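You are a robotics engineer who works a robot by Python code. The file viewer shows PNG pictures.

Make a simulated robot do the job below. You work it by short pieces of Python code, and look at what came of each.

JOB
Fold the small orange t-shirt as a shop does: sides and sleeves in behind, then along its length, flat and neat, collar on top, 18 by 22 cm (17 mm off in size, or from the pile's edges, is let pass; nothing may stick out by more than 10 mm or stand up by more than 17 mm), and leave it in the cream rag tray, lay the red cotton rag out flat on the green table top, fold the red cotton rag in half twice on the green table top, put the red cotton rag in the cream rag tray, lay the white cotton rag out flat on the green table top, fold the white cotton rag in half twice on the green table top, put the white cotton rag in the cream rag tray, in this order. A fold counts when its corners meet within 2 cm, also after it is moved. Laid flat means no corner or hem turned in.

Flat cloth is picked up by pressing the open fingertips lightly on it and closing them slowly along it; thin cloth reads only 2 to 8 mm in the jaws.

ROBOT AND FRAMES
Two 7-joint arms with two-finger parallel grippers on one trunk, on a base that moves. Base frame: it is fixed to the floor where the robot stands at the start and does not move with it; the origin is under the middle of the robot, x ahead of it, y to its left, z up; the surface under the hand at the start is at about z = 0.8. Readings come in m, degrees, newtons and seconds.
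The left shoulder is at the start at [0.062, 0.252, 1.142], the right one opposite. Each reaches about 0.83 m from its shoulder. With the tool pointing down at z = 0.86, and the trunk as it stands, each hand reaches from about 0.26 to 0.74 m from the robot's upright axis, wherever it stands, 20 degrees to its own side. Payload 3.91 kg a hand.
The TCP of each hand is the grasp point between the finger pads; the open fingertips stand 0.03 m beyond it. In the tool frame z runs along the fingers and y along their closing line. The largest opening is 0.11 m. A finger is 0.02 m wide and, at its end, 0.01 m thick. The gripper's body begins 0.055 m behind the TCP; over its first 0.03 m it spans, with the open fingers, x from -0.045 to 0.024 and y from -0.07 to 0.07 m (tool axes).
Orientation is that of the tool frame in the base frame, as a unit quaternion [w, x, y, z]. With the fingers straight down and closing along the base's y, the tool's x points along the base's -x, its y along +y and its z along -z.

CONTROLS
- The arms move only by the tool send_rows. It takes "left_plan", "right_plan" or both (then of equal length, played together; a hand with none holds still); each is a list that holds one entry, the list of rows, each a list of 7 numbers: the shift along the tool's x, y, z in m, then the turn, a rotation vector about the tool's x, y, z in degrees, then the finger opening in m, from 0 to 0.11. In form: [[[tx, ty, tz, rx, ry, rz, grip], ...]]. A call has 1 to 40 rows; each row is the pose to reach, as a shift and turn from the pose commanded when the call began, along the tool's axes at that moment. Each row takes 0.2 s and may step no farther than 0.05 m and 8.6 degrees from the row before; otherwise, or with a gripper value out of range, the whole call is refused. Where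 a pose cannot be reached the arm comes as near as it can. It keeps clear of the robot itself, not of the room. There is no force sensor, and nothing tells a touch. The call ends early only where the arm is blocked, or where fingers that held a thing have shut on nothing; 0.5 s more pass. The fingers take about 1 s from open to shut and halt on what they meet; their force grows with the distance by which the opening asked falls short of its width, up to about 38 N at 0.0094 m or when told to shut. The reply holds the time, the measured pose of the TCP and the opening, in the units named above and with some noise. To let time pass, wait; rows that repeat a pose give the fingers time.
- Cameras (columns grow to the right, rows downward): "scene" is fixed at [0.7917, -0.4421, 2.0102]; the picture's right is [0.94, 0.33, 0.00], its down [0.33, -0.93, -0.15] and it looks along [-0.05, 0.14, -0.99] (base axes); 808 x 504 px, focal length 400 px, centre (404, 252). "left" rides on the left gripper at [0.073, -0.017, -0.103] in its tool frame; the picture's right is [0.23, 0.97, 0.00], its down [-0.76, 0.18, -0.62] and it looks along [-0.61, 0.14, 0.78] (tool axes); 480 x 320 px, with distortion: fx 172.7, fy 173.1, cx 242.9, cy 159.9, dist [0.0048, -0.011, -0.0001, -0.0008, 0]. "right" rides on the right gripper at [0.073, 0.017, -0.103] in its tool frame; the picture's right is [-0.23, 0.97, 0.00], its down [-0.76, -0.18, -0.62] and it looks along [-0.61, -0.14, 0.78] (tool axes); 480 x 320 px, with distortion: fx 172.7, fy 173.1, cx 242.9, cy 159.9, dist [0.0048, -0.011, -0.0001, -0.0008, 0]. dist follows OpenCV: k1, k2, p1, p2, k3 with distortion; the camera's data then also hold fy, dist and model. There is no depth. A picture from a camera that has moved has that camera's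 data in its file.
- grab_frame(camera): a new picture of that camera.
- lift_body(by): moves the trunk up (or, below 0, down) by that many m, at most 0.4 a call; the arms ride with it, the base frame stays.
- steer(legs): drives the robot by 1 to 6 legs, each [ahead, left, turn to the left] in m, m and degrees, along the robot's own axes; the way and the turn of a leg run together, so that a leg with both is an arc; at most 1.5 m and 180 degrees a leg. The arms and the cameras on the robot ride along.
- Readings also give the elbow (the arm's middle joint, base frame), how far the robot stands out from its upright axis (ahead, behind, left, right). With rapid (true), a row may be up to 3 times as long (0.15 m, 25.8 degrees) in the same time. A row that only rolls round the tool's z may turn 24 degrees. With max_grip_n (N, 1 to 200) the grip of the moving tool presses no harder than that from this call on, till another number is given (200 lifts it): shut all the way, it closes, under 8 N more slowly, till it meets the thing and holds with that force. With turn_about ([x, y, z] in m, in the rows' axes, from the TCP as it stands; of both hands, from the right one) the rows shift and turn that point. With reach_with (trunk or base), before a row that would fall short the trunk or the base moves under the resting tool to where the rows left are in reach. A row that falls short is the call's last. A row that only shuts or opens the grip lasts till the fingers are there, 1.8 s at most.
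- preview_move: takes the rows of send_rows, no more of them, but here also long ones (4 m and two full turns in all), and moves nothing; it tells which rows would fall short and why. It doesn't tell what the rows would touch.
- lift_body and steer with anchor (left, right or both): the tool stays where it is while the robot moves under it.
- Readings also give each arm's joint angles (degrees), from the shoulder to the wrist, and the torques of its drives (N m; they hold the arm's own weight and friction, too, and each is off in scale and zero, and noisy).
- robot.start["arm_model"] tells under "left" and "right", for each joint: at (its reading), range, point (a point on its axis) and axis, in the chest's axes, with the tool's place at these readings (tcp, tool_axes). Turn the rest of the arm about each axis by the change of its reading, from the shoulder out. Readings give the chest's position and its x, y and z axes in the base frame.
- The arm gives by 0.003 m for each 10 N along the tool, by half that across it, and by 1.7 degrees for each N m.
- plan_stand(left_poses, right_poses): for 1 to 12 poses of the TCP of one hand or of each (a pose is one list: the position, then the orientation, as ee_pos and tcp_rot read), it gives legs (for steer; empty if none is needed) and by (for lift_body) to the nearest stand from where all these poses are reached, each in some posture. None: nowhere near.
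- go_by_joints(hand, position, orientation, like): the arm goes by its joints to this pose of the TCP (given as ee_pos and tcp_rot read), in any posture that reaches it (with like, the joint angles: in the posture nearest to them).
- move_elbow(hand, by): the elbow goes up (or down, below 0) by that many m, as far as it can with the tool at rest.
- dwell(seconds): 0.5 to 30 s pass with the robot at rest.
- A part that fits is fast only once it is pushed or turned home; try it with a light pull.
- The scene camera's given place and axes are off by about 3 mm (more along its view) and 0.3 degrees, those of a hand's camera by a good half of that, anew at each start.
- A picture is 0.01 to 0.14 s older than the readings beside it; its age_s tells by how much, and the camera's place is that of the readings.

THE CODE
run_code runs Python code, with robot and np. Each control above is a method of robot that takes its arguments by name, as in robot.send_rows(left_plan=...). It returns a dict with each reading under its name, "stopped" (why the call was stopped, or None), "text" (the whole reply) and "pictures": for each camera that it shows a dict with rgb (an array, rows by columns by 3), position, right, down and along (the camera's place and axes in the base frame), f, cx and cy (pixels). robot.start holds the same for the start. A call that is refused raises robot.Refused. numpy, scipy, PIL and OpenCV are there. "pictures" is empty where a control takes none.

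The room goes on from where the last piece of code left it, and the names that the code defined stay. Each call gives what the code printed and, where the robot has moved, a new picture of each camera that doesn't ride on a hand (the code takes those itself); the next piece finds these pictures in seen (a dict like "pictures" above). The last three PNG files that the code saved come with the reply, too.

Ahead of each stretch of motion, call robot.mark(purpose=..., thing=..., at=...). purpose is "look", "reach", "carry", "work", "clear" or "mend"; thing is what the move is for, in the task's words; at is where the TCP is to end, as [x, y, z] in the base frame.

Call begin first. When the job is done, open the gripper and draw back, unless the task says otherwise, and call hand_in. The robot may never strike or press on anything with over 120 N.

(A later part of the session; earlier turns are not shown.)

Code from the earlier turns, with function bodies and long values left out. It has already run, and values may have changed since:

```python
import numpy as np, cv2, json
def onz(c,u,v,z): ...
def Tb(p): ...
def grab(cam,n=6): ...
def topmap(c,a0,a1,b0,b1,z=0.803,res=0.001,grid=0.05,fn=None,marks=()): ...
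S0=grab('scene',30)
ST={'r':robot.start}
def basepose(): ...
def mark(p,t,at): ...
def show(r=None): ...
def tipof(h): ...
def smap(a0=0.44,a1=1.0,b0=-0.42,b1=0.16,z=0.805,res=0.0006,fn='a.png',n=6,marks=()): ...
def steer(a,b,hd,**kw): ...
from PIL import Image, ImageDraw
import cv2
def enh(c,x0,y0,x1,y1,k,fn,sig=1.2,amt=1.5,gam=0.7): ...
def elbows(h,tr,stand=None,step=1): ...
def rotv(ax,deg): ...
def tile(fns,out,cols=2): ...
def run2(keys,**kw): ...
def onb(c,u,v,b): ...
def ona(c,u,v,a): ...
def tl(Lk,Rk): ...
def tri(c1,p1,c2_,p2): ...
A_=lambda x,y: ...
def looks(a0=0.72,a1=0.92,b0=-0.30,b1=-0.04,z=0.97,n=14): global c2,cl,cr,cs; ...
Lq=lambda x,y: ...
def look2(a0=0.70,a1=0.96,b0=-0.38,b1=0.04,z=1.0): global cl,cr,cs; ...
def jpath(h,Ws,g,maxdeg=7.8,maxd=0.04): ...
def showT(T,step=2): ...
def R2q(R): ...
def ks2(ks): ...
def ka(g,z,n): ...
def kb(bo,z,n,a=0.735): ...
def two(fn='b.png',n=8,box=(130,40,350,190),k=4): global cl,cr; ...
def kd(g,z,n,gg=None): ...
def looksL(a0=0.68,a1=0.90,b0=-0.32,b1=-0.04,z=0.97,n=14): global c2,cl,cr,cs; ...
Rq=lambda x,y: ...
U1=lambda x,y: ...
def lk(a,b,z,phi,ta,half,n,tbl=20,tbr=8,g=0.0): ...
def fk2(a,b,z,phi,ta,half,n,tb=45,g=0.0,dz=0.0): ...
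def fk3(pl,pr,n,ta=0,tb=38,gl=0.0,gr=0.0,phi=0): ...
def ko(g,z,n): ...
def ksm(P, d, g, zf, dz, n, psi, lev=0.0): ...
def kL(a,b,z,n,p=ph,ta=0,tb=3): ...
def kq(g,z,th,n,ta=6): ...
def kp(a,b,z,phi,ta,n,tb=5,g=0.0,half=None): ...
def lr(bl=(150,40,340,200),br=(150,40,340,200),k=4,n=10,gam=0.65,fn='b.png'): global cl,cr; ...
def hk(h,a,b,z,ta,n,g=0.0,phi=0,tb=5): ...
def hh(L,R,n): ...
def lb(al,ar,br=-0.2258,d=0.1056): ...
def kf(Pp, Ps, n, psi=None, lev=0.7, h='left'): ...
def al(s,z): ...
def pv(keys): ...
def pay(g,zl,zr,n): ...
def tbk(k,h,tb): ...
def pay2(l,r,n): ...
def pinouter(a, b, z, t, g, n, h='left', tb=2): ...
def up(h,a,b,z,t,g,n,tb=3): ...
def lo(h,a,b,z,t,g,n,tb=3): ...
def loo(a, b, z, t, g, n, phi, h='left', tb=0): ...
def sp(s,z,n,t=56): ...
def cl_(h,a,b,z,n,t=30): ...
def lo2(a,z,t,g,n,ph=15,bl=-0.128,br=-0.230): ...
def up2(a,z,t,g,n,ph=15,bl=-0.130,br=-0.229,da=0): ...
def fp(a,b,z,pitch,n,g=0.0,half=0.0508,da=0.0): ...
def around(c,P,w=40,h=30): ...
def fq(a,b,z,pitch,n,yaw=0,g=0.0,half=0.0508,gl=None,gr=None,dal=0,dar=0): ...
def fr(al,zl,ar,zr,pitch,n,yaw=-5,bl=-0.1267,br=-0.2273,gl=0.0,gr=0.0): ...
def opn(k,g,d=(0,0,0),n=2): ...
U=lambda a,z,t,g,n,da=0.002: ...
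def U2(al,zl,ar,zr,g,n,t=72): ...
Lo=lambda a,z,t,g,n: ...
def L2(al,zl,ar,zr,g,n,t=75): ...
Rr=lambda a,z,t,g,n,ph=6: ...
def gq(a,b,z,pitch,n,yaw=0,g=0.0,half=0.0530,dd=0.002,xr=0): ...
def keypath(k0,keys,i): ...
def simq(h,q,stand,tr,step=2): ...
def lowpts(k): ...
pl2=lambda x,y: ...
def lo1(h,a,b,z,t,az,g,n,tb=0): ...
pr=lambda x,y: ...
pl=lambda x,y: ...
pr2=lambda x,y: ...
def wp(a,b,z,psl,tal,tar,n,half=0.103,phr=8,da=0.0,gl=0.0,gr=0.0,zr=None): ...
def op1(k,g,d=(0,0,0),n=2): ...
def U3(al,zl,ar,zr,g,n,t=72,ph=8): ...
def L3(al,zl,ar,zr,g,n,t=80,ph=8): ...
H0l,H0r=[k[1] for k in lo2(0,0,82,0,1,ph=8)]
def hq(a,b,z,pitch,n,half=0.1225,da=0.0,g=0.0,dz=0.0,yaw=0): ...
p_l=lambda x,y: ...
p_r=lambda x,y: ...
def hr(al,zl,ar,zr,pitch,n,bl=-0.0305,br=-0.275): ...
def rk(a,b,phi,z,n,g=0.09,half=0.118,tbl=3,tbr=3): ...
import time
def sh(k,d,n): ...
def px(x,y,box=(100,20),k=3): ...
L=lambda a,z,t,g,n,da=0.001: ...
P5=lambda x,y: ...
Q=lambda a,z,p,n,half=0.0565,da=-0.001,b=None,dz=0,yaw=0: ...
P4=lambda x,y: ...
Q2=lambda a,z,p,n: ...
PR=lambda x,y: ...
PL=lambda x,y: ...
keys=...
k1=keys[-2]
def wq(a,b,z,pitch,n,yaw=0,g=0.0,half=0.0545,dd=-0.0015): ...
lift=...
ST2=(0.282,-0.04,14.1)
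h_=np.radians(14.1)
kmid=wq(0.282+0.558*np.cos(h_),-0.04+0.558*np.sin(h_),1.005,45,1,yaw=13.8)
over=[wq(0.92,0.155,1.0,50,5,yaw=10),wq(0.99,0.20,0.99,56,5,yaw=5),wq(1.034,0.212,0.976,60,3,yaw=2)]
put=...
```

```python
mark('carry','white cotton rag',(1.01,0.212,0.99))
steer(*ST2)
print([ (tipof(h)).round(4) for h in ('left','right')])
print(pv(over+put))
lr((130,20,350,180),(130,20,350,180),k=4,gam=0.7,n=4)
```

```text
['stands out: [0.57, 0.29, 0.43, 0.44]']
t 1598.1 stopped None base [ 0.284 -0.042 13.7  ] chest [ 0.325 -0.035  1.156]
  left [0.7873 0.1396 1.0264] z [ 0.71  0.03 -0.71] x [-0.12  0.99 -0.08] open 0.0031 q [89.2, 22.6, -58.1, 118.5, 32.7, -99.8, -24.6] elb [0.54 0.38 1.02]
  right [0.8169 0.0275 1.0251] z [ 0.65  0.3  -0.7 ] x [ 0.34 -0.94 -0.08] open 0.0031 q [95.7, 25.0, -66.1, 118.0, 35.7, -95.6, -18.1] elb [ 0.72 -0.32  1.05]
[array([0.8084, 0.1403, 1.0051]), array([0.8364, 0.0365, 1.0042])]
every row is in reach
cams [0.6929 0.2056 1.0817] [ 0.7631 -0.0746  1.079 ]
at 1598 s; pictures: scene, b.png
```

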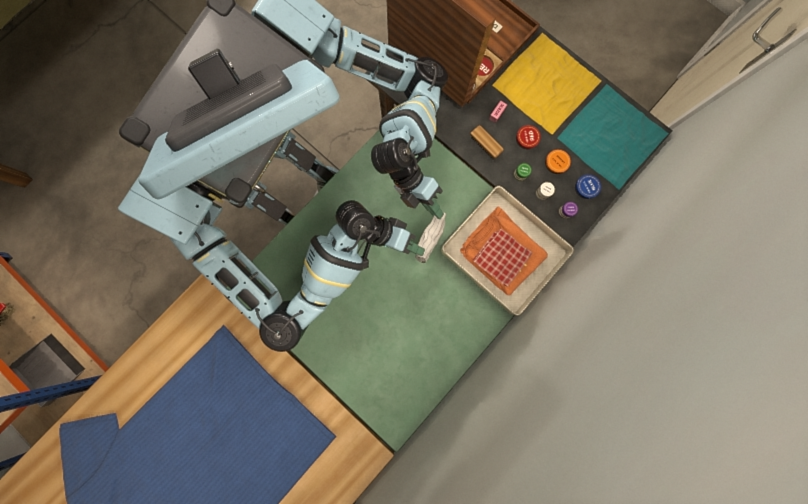

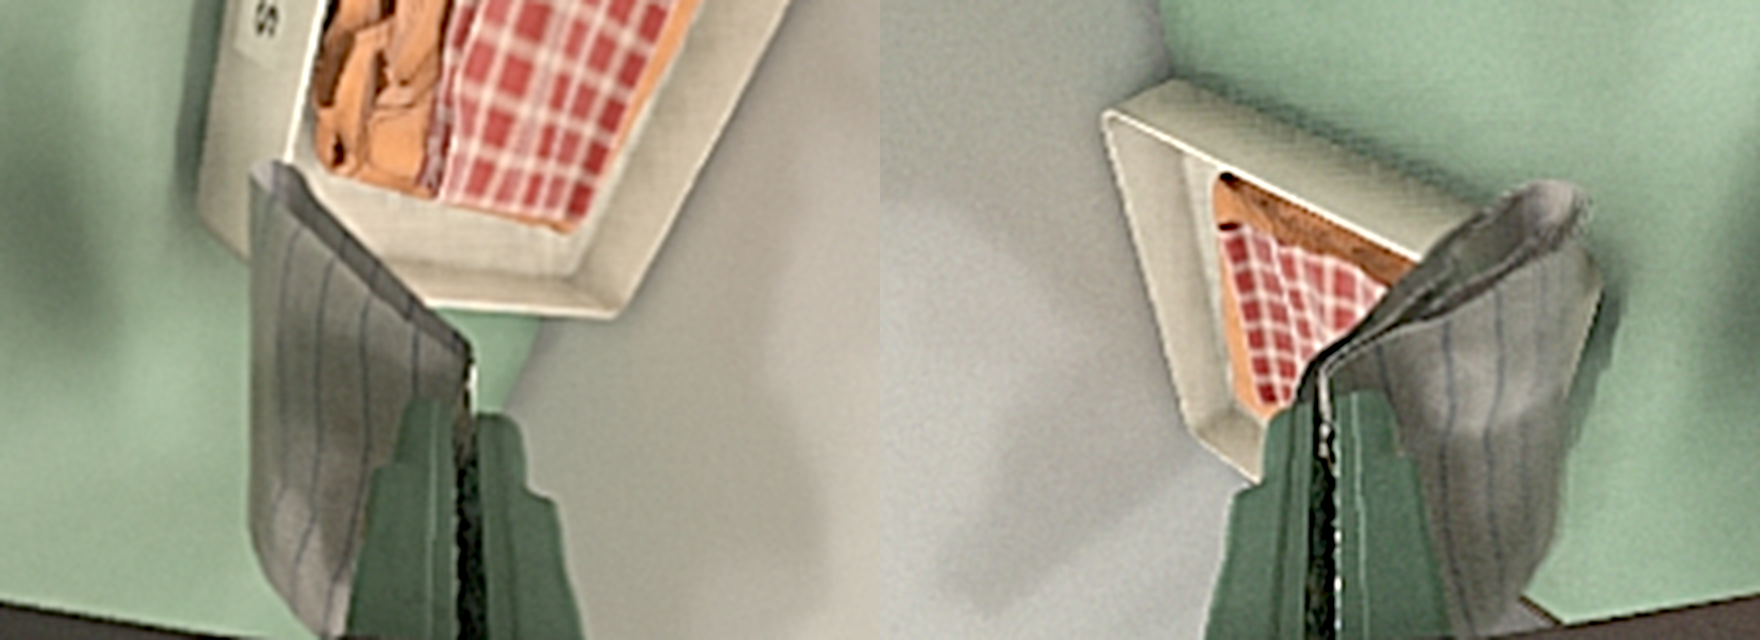

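```python
show()
cl=grab('left',10); cr=grab('right',10)
topmap(cl,0.84,1.16,0.08,0.38,z=0.832,res=0.0005,fn='l.png'); c=grab('scene',8); topmap(c,0.84,1.16,0.08,0.38,z=0.832,res=0.0005,fn='r.png'); tile(['l.png','r.png'],'a.png')
print(pv(over))
```

```text
t 1598.1 stopped None base [ 0.284 -0.042 13.7  ] chest [ 0.325 -0.035  1.156]
  left [0.7873 0.1396 1.0264] z [ 0.71  0.03 -0.71] x [-0.12  0.99 -0.08] open 0.0031 q [89.2, 22.6, -58.1, 118.5, 32.7, -99.8, -24.6] elb [0.54 0.38 1.02]
  right [0.8169 0.0275 1.0251] z [ 0.65  0.3  -0.7 ] x [ 0.34 -0.94 -0.08] open 0.0031 q [95.7, 25.0, -66.1, 118.0, 35.7, -95.6, -18.1] elb [ 0.72 -0.32  1.05]
every row is in reach
at 1600 s; pictures: scene, a.png
```

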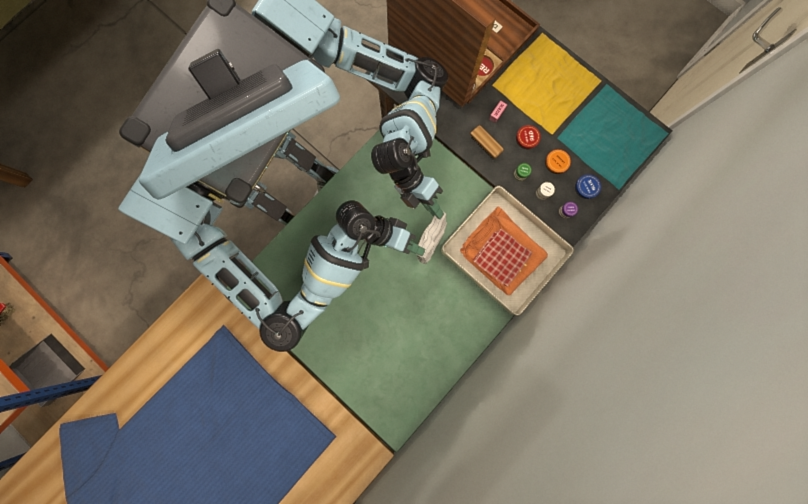

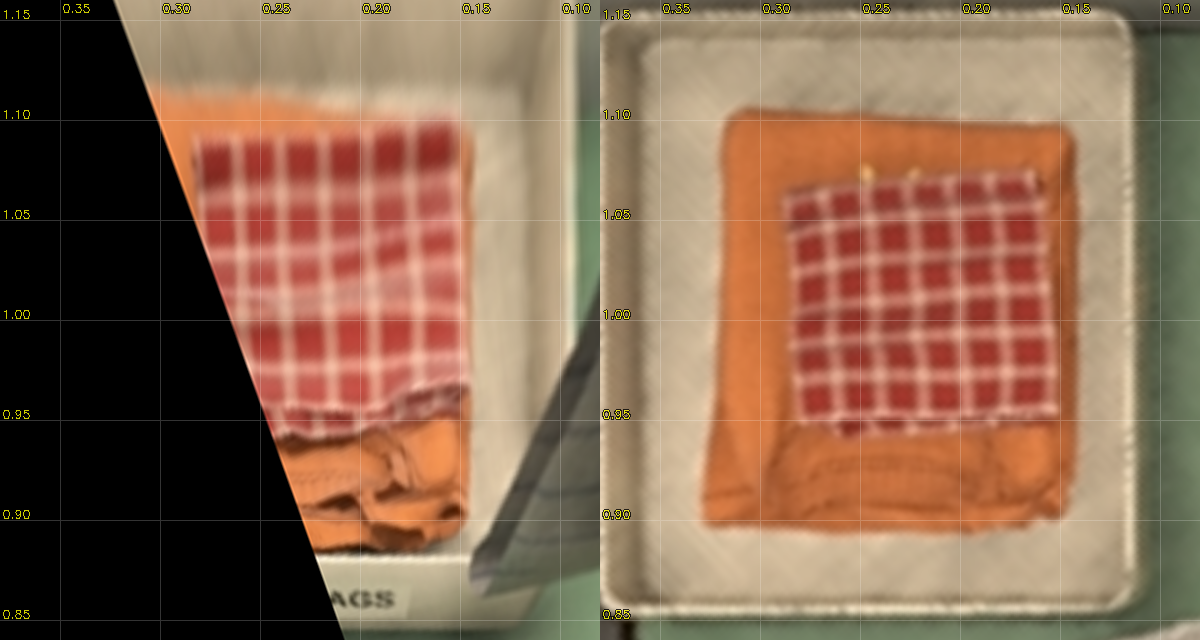

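```python
mark('carry','white cotton rag',(0.93,0.212,0.868))
ok=run2(over)
time.sleep(1.5)
lr((130,20,350,180),(130,20,350,180),k=4,gam=0.7,n=6)
P4b=lambda x,y:(x/4+130,y/4+20)
```

```text
left t 1602.9 tip [1.03   0.2666 0.9782] err mm [-0.8  0.   1.4] deg [-0.   0.   0.3] open 0.0031 q [ 92  21 -55  67  41 -46 -66] tq [22.41, 1.66, 6.43, 4.97]
right t 1602.9 tip [1.0369 0.1578 0.976 ] err mm [-0.2  0.1  0.9] deg [-0.2  0.1  0.3] open 0.0031 q [101  -4 -72  52  14 -63 -21] tq [17.06, -1.73, 5.35, 2.1]
cams [0.9137 0.3529 1.0268] [0.9284 0.0627 1.0235]
at 1604 s; pictures: scene, b.png
```

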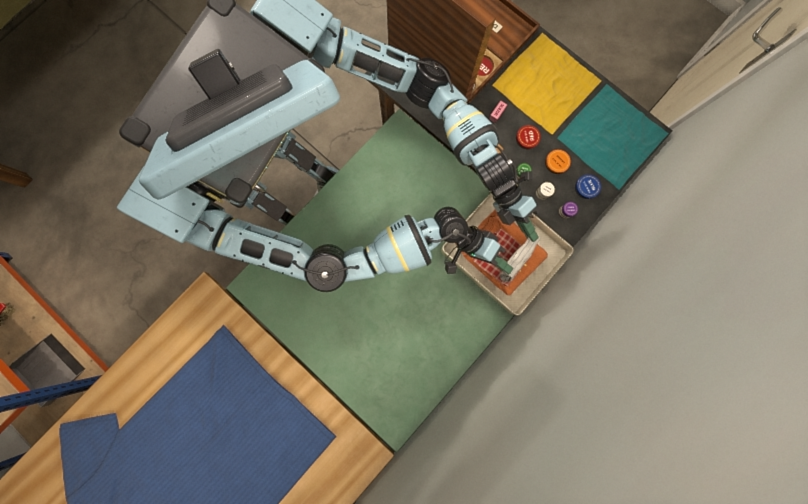

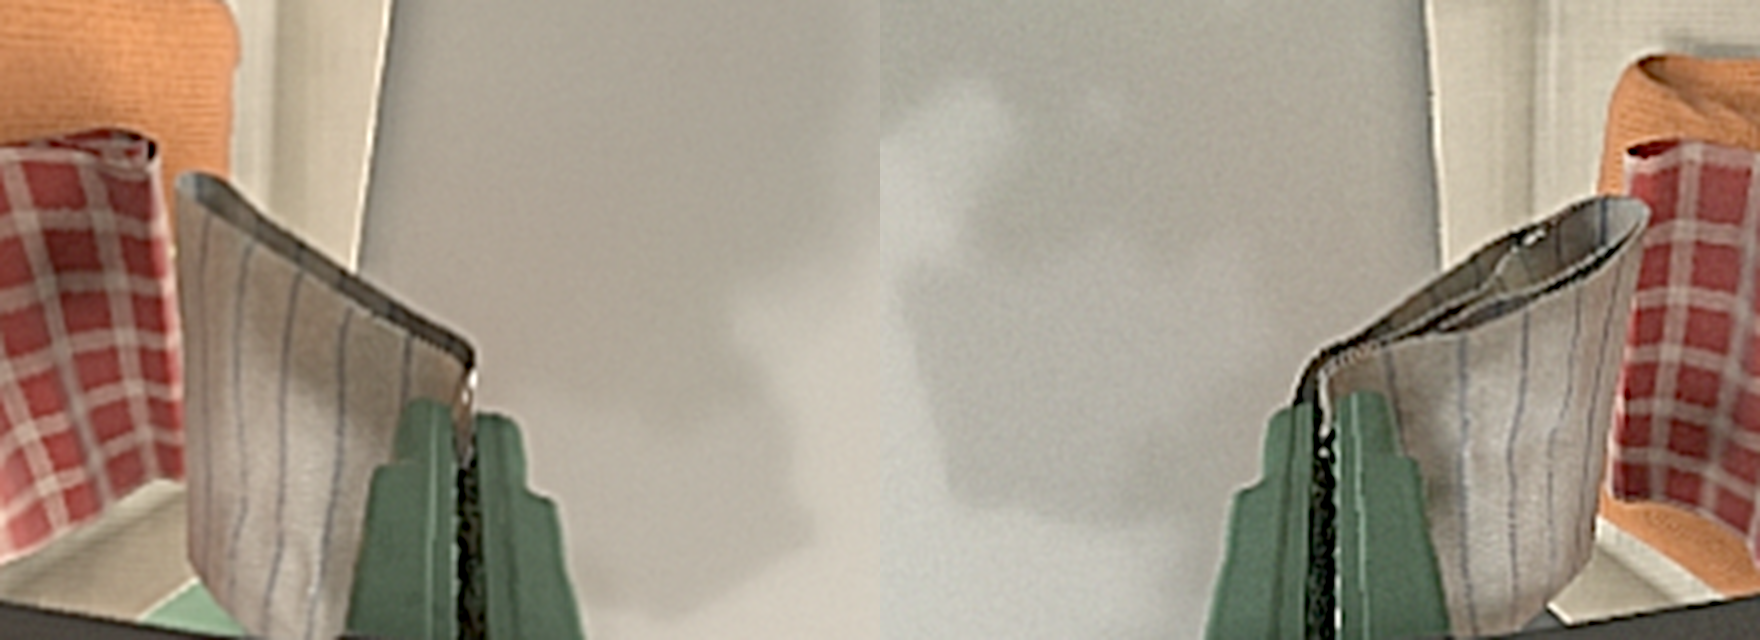

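```python
print('white L',tri(cl,P4b(188,175),cr,P4b(1592-880,560)),'white R',tri(cl,P4b(190,565),cr,P4b(1635-880,200)))
print('red far L',tri(cl,P4b(155,150),cr,P4b(1612-880,497)))
print(onb(cl,*P4b(188,175),0.281),onb(cr,*P4b(1635-880,200),0.146))
print('red far R',onb(cr,*P4b(1628-880,155),0.152))
```

```text
white L (array([1.0495, 0.2835, 0.8744]), np.float64(0.0057)) white R (array([1.0453, 0.1431, 0.8779]), np.float64(0.0005))
red far L (array([1.0648, 0.2785, 0.8464]), np.float64(0.0035))
[1.0569 0.281  0.8706] [1.0497 0.146  0.8729]
red far R [1.0804 0.152  0.8405]
at 1604 s; pictures: none, as the robot has not moved
```

```python
put=[wq(1.048,0.212,0.958,60,2),wq(1.042,0.212,0.941,59,2),wq(1.014,0.212,0.922,56,2),wq(0.985,0.212,0.897,53,3),wq(0.962,0.212,0.870,49,3)]
ok=run2(put)
lr((130,20,350,180),(130,20,350,180),k=4,gam=0.7,n=6)
c=grab('scene',8); topmap(c,0.84,1.16,0.08,0.38,z=0.84,res=0.0005,fn='a.png');
```

```text
left t 1607.0 tip [0.9604 0.2671 0.8714] err mm [-0.5  0.6  0.3] deg [-0.1 -0.1  0.1] open 0.0031 q [ 83  28 -57  77  44 -50 -65] tq [21.06, 2.3, 6.91, 4.38]
right t 1607.0 tip [0.9629 0.1575 0.8694] err mm [-0.3 -0.   0.3] deg [ 0.1 -0.2 -0.2] open 0.0031 q [ 91  -3 -74  61  14 -71 -14] tq [16.15, -3.47, 5.56, 2.1]
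cams [0.8585 0.357  0.9409] [0.861  0.0673 0.9369]
at 1607 s; pictures: scene, b.png, a.png
```

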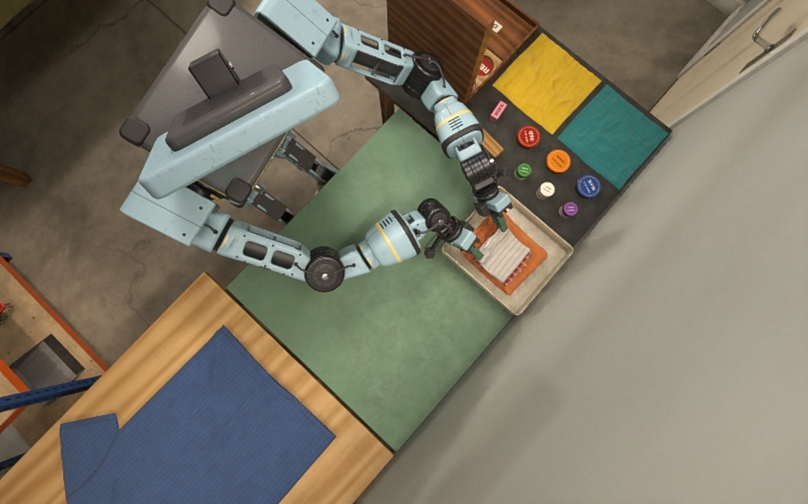

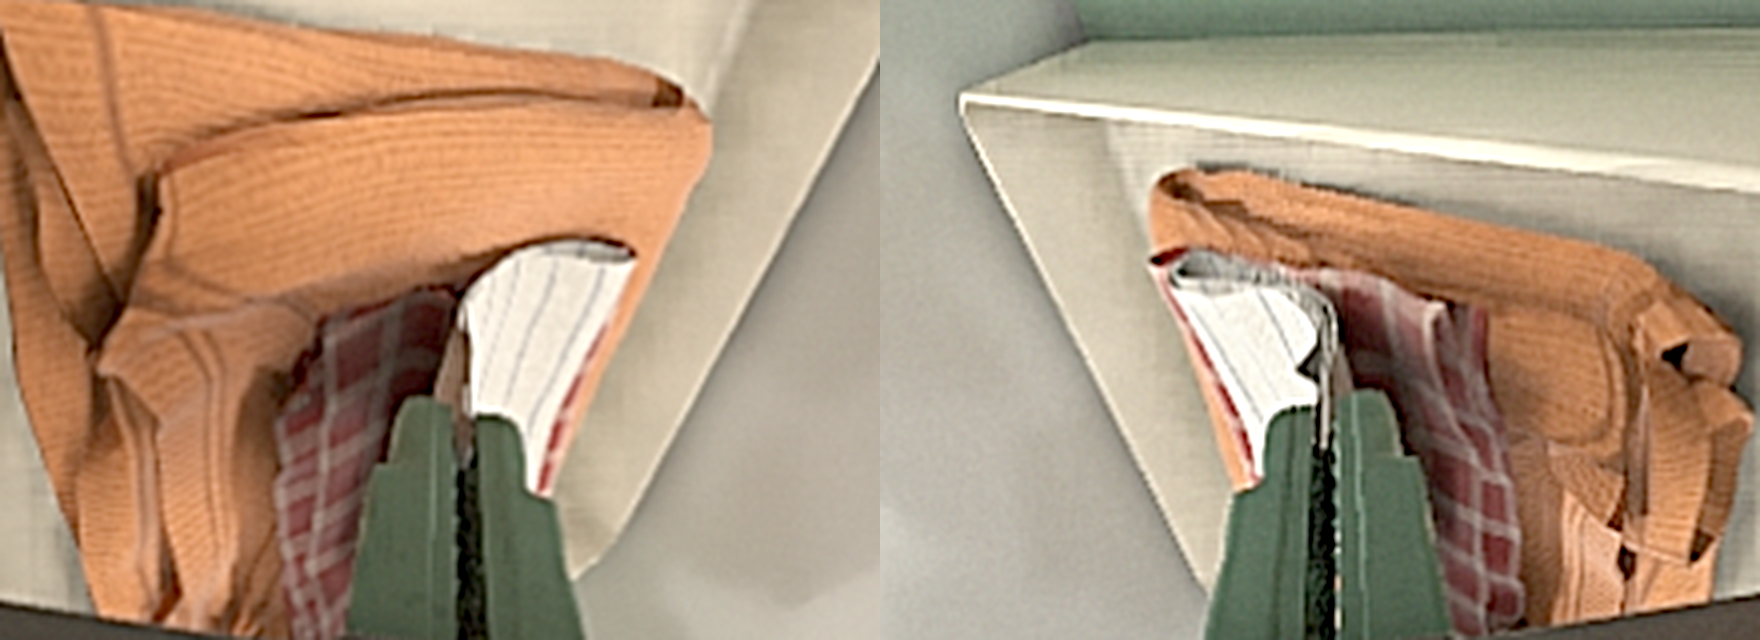

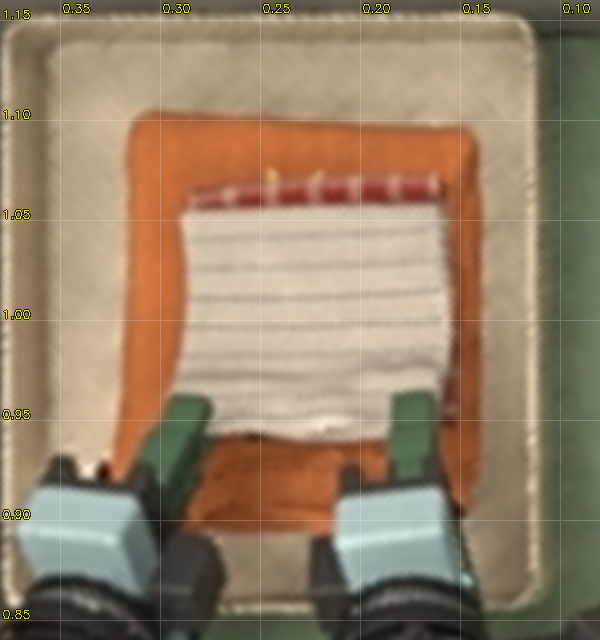

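```python
cl=grab('left',20); cr=grab('right',20)
enh(cl,220,70,300,150,10,'l.png',gam=1.0); enh(cr,190,70,270,150,10,'r.png',gam=1.0); tile(['l.png','r.png'],'b.png')
c=grab('scene',20); topmap(c,0.91,1.08,0.13,0.31,z=0.86,res=0.00022,fn='a.png',grid=0.02);
```

```text
at 1607 s; pictures: b.png, a.png
```

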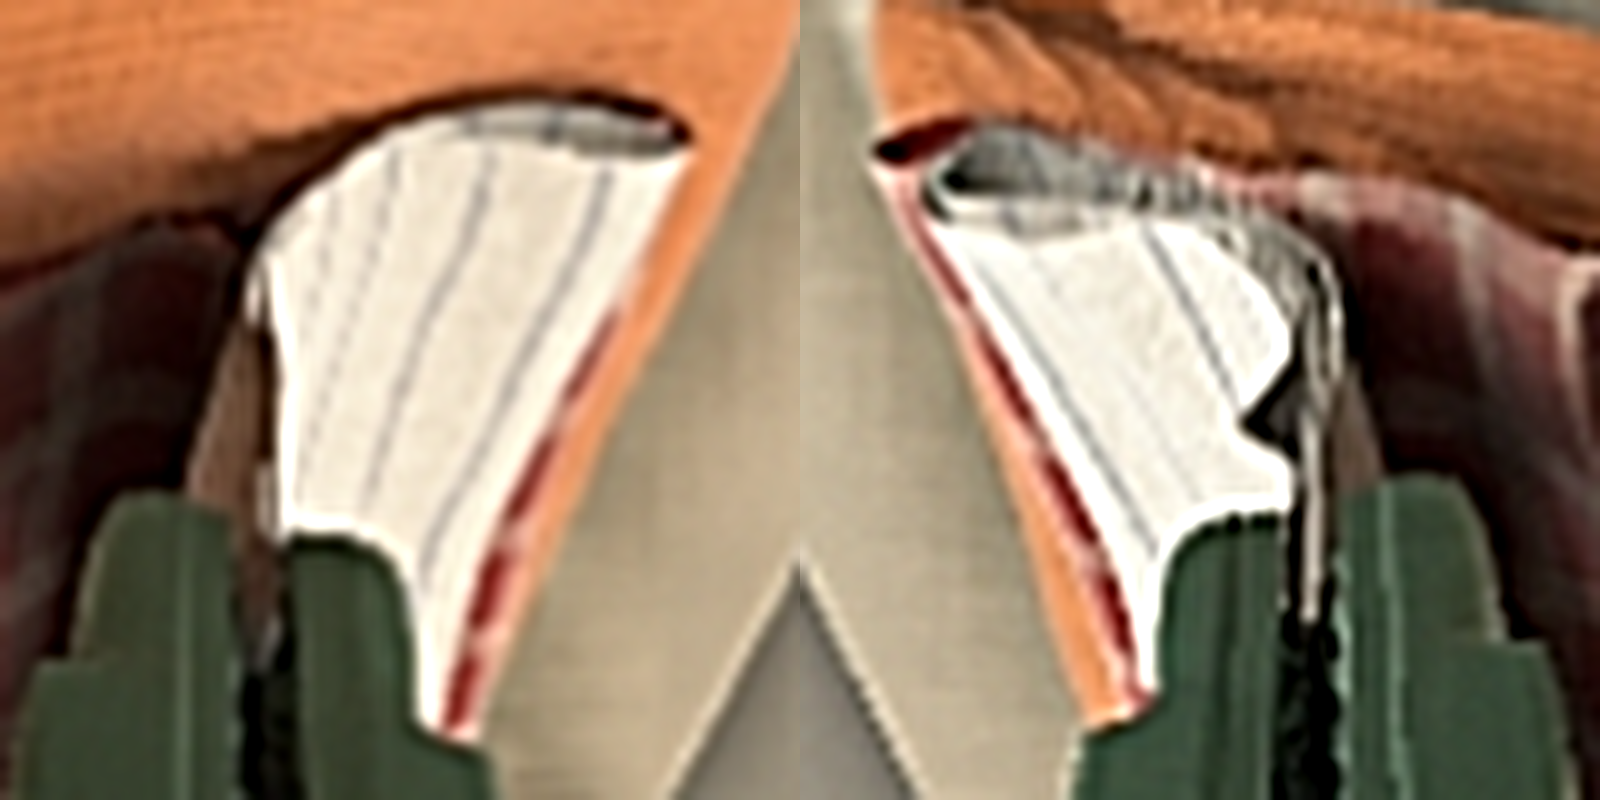

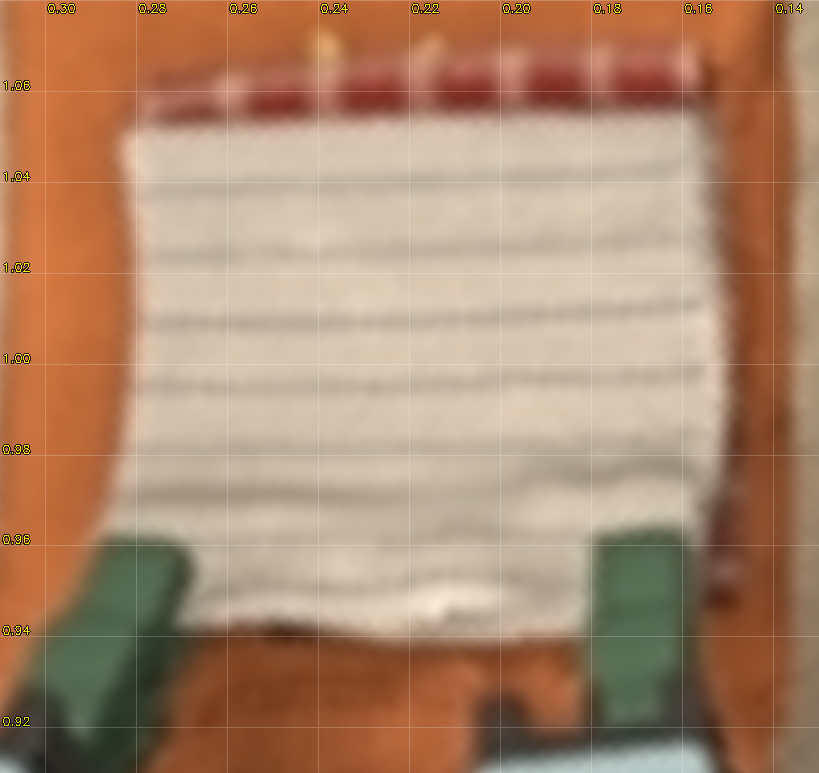

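```python
k1=wq(0.9445,0.212,0.846,42,3)
print(lowpts(k1))
ok=run2([k1])
lr((170,50,330,180),(170,50,330,180),k=5,gam=0.8,n=10)
c=grab('scene',8); topmap(c,0.84,1.16,0.08,0.38,z=0.84,res=0.0005,fn='a.png');
for g_,d in ((0.03,(0,0,0)),(0.03,(-0.03,0,0.002)),(0.03,(-0.04,0,0.02))): print(lowpts(opn(k1,g_,d)))
```

```text
[[[0.838, 0.303, 0.862], [0.831, 0.235, 0.868]], [[0.84, 0.121, 0.858], [0.833, 0.189, 0.865]]]
left t 1608.1 tip [0.9431 0.2675 0.8475] err mm [-0.4  1.   0.4] deg [-0.1  0.   0.1] open 0.0031 q [ 84  28 -60  76  48 -55 -66] tq [21.31, 1.69, 6.95, 4.45]
right t 1608.1 tip [0.9449 0.1577 0.845 ] err mm [-0.7  0.4  0.1] deg [-0.2 -0.2 -0.1] open 0.0031 q [ 90  -3 -72  60  20 -73 -16] tq [16.0, -3.4, 5.41, 2.27]
cams [0.8506 0.3574 0.9291] [0.8523 0.0679 0.9251]
[[[0.849, 0.303, 0.872], [0.842, 0.235, 0.878]], [[0.851, 0.121, 0.869], [0.844, 0.189, 0.875]]]
[[[0.819, 0.303, 0.874], [0.812, 0.235, 0.88]], [[0.821, 0.121, 0.871], [0.814, 0.189, 0.877]]]
[[[0.809, 0.303, 0.892], [0.802, 0.235, 0.898]], [[0.811, 0.121, 0.889], [0.804, 0.189, 0.895]]]
at 1608 s; pictures: scene, b.png, a.png
```

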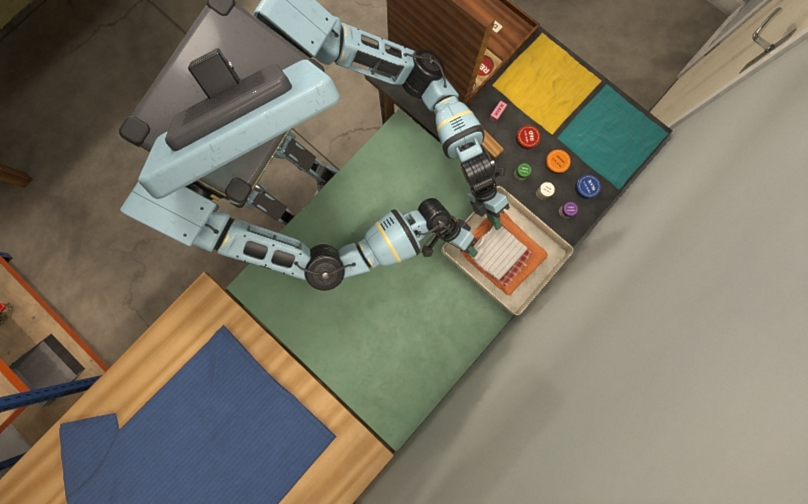

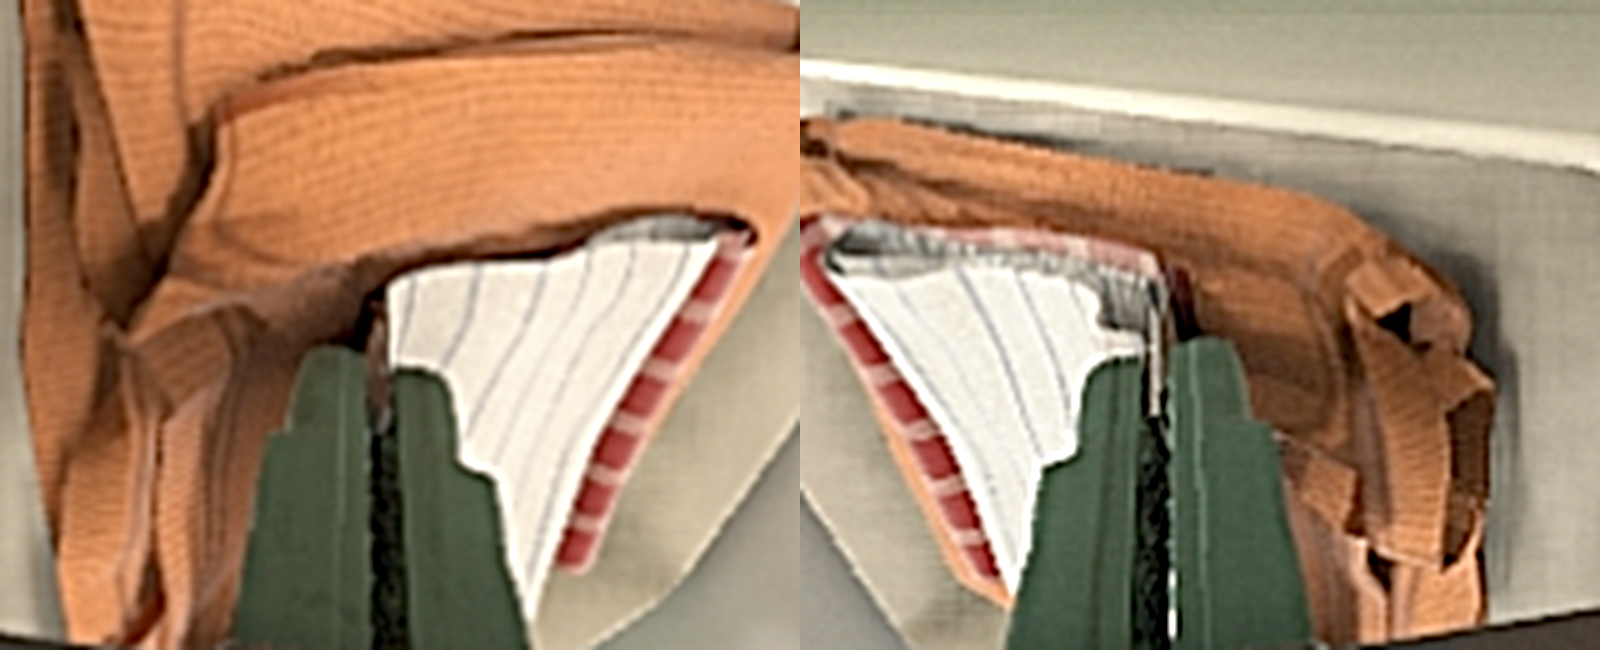

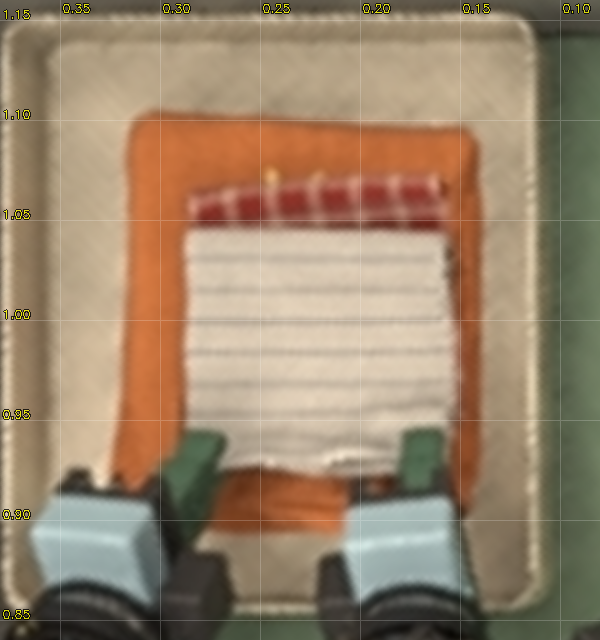

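```python
mark('clear','white cotton rag',(0.90,0.212,0.90))
keys=[opn(k1,0.012),opn(k1,0.03),opn(k1,0.03,(-0.012,0,0),3),opn(k1,0.03,(-0.029,0,0.002),4),opn(k1,0.03,(-0.040,0,0.022),3)]
ok=run2(keys)
time.sleep(1.0)
lr((150,30,350,180),(150,30,350,180),k=4,gam=0.8,n=10)
c=grab('scene',8); topmap(c,0.84,1.16,0.08,0.38,z=0.84,res=0.0005,fn='a.png');
```

```text
left t 1611.4 tip [0.9148 0.2667 0.8798] err mm [0.1 0.4 0.8] deg [-0.   0.1  0.2] open 0.0302 q [ 84  32 -58  87  48 -61 -61] tq [19.11, 3.05, 7.39, 4.0]
right t 1611.4 tip [0.9161 0.157  0.8774] err mm [-0.5 -0.8  0.5] deg [-0.1  0.  -0.1] open 0.03 q [ 91  -1 -72  71  21 -81 -14] tq [15.68, -3.72, 6.21, 2.17]
cams [0.8219 0.3565 0.9616] [0.8239 0.0672 0.9575]
at 1611 s; pictures: scene, b.png, a.png
```

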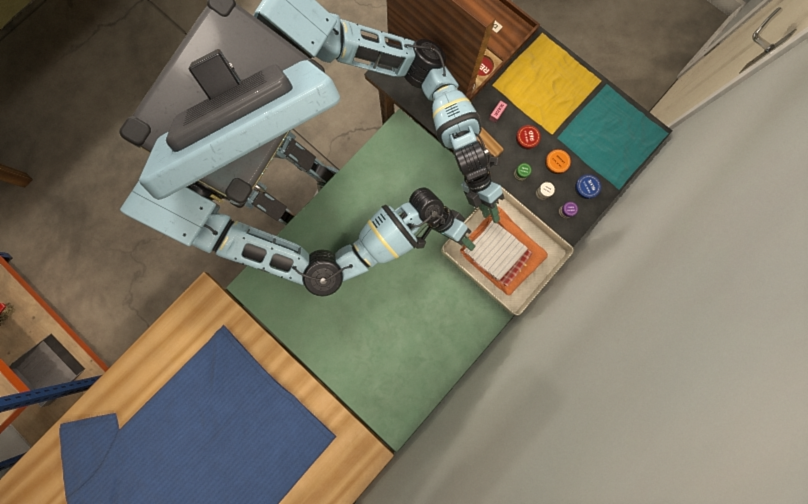

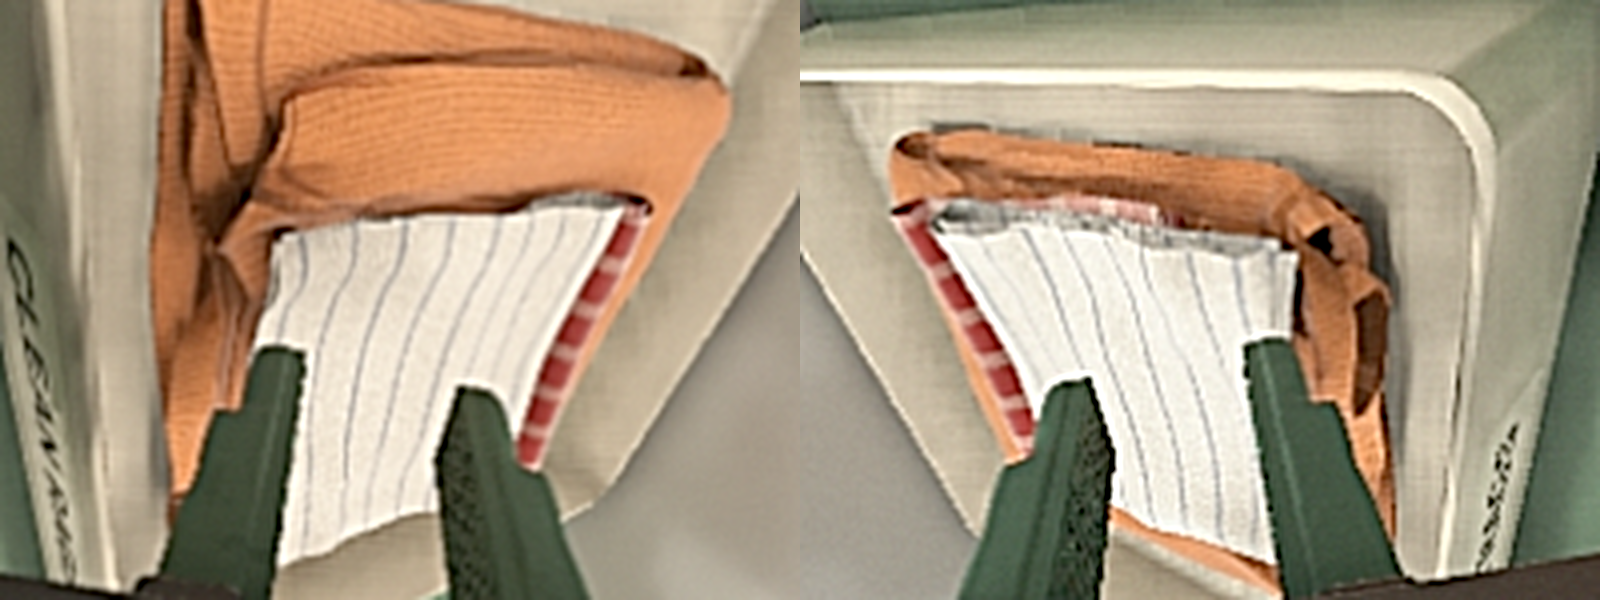

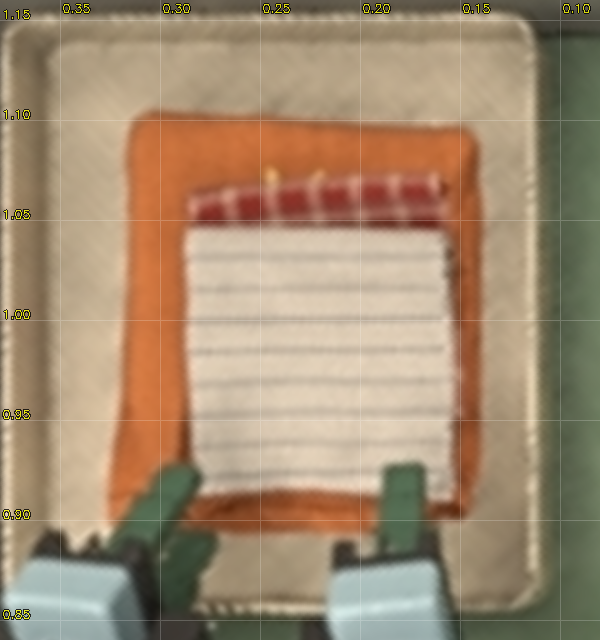

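```python
cl=grab('left',20); cr=grab('right',20)
enh(cl,200,65,260,125,12,'l.png',gam=1.1); enh(cr,230,65,290,125,12,'r.png',gam=1.1); tile(['l.png','r.png'],'b.png')
topmap(cr,0.88,1.0,0.12,0.22,z=0.832,res=0.0002,fn='a.png',grid=0.01);
```

```text
at 1611 s; pictures: b.png, a.png
```

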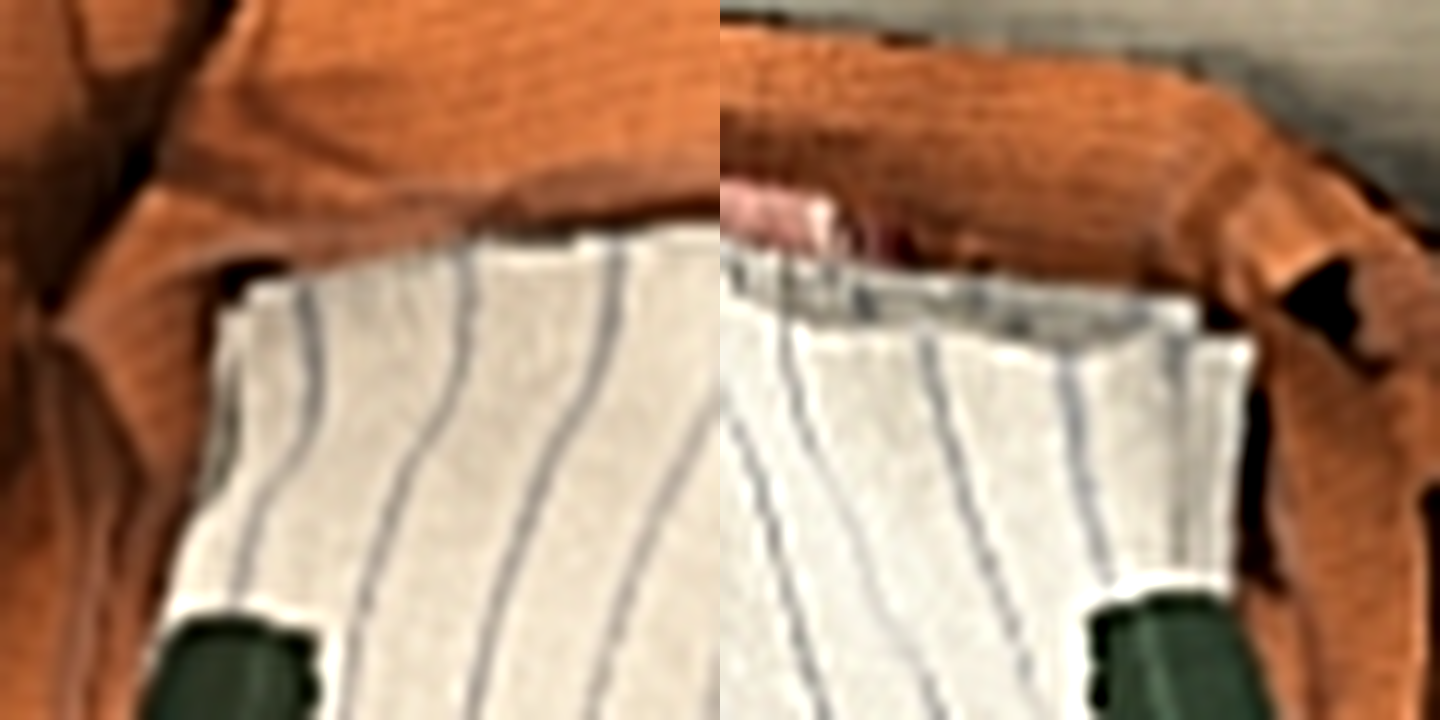

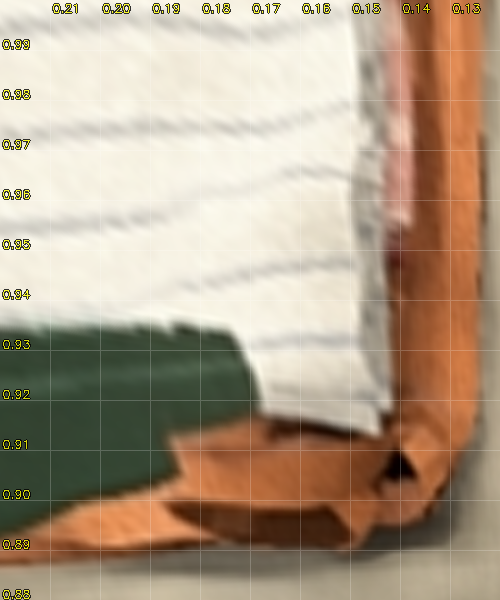

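```python
kc=keys[-1]
back=[wq(0.905,0.208,0.92,42,2,g=0.03,half=0.058),wq(0.885,0.185,0.965,42,3,g=0.03,yaw=4,half=0.065),wq(0.85,0.14,0.995,42,3,g=0.03,yaw=9,half=0.075)]
for i,h in enumerate(('left','right')):
    print(h)
    for o in elbows(h,keypath(kc,back,i),step=2): print(o)
print(pv(back)); show()
c=grab('scene',10)
A=cv2.resize(S0['rgb'][0:150,350:570],None,fx=4,fy=4,interpolation=cv2.INTER_CUBIC); B=cv2.resize(c['rgb'][0:150,350:570].astype(np.uint8),None,fx=4,fy=4,interpolation=cv2.INTER_CUBIC)
Image.fromarray(np.hstack([A,B]).astype(np.uint8)).save('a.png')
```

```text
left
([0.5, 0.44, 1.01], 0, [85, 34, -57, 90, 49, -64, -60])
([0.5, 0.44, 1.02], 0, [88, 35, -56, 96, 49, -70, -55])
([0.5, 0.45, 1.03], 0, [90, 35, -56, 101, 48, -76, -49])
([0.51, 0.44, 1.03], 0, [91, 34, -56, 109, 45, -84, -40])
([0.51, 0.44, 1.03], 0, [91, 33, -56, 112, 44, -88, -36])
right
([0.7, -0.17, 1.02], 0, [93, 1, -71, 76, 22, -85, -14])
([0.71, -0.19, 1.03], 0, [95, 4, -69, 83, 25, -90, -15])
([0.72, -0.21, 1.04], 0, [96, 8, -67, 91, 28, -93, -17])
([0.72, -0.25, 1.04], 0, [95, 14, -65, 102, 32, -97, -19])
([0.72, -0.27, 1.04], 0, [95, 18, -64, 107, 34, -98, -20])
every row is in reach
t 1611.4 stopped None base [ 0.284 -0.042 13.7  ] chest [ 0.325 -0.035  1.155]
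  left [0.8953 0.2708 0.9022] z [ 0.65 -0.14 -0.75] x [ 0.1   0.99 -0.09] open 0.0302 q [83.7, 32.5, -58.1, 86.9, 48.0, -60.9, -61.0] elb [0.5  0.43 1.  ]
  right [0.8963 0.1529 0.8995] z [ 0.66  0.14 -0.74] x [ 0.1  -0.99 -0.09] open 0.03 q [91.1, -1.1, -72.5, 70.8, 21.2, -81.0, -13.7] elb [ 0.69 -0.17  1.01]
at 1611 s; pictures: scene, a.png
```

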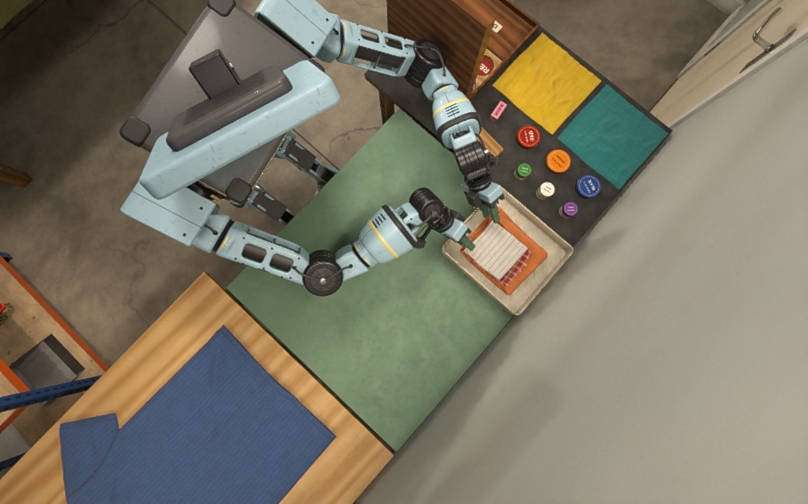

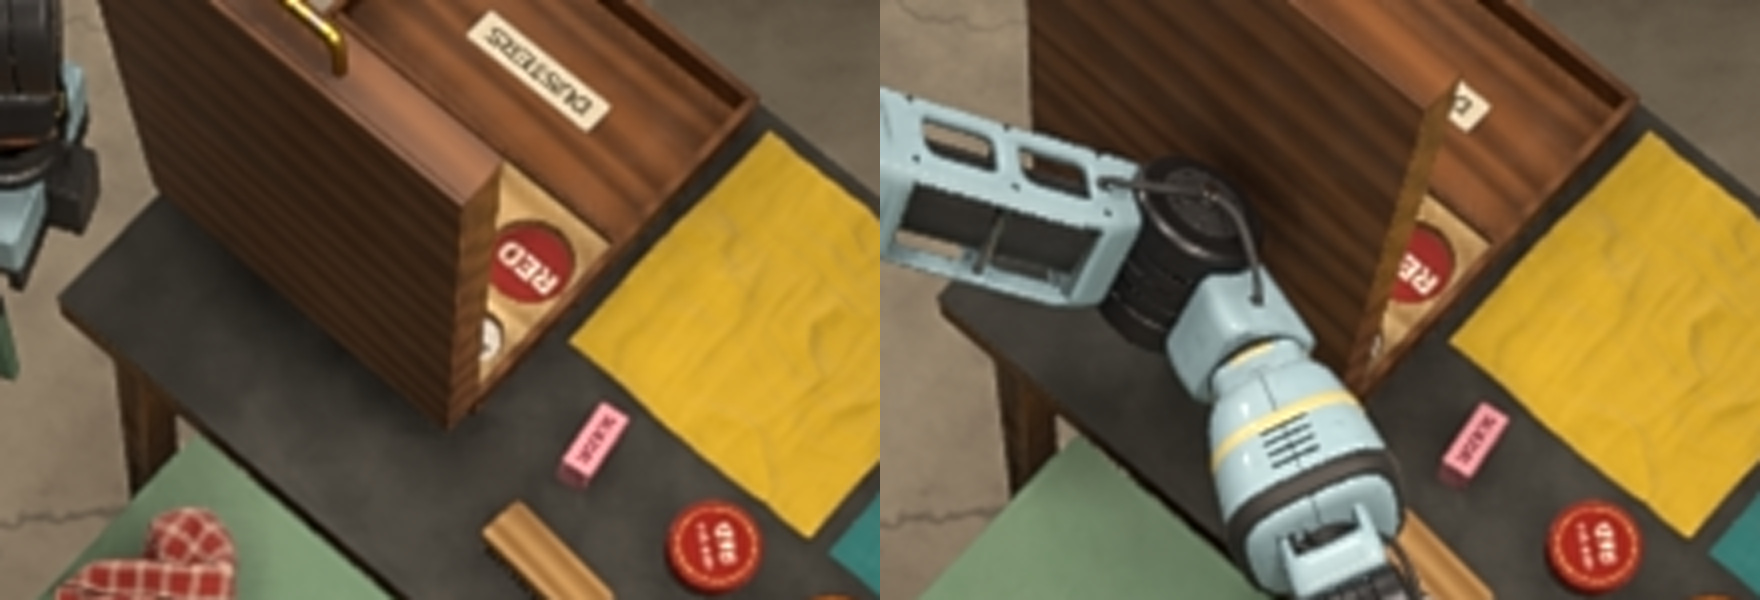

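```python
for a_ in (0.59,0.60,0.61):
    print(a_,'S0 out top',ona(S0,465.5,50.8,a_),'in top',ona(S0,475.8,40.8,a_),'out bot',ona(S0,462,107,a_),'| now out',ona(c,487.5,28.3,a_),'in',ona(c,494.3,20.5,a_))
print('box far-left corner',[Tb(onz(S0,350+757/4,100/4,z)).round(3) for z in (0.84,0.86,0.88)])
print('near bottom',[Tb(onz(S0,350+160/4,190/4,z)).round(3) for z in (0.84,0.86,0.88)])
print('handle foot',[Tb(onz(S0,350+340/4,72/4,z)).round(3) for z in (1.12,1.15,1.18)])
back=[wq(0.91,0.203,0.915,42,2,g=0.03,half=0.058),wq(0.905,0.165,0.96,42,3,g=0.03,yaw=6,half=0.065)]
for o in elbows('left',keypath(kc,back,0),step=1): print(o)
```

```text
0.59 S0 out top [0.59   0.465  1.1217] in top [0.59   0.5038 1.1189] out bot [0.59   0.5301 0.7628] | now out [0.59   0.5467 1.1215] in [0.59   0.5709 1.1256]
0.6 S0 out top [0.6    0.447  1.1502] in top [0.6    0.4845 1.1475] out bot [0.6    0.51   0.8028] | now out [0.6    0.5261 1.15  ] in [0.6    0.5495 1.154 ]
0.61 S0 out top [0.61   0.429  1.1788] in top [0.61   0.4653 1.1761] out bot [0.61   0.4899 0.8429] | now out [0.61   0.5055 1.1785] in [0.61   0.5281 1.1824]
box far-left corner [array([0.607, 0.872, 0.84 ]), array([0.612, 0.855, 0.86 ]), array([0.617, 0.839, 0.88 ])]
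near bottom [array([0.306, 0.489, 0.84 ]), array([0.316, 0.479, 0.86 ]), array([0.326, 0.469, 0.88 ])]
handle foot [array([0.476, 0.482, 1.12 ]), array([0.49 , 0.462, 1.15 ]), array([0.505, 0.443, 1.18 ])]
([0.5, 0.43, 1.01], 0, [85, 33, -58, 90, 48, -64, -60])
([0.5, 0.44, 1.01], 0, [87, 33, -57, 91, 49, -66, -59])
([0.51, 0.43, 1.02], 0, [88, 32, -57, 94, 47, -70, -54])
([0.51, 0.43, 1.02], 0, [89, 31, -57, 96, 46, -73, -50])
([0.52, 0.42, 1.03], 0, [90, 30, -57, 97, 44, -77, -47])
([0.52, 0.42, 1.03], 0, [90, 30, -57, 97, 44, -77, -47])
at 1611 s; pictures: none, as the robot has not moved
```

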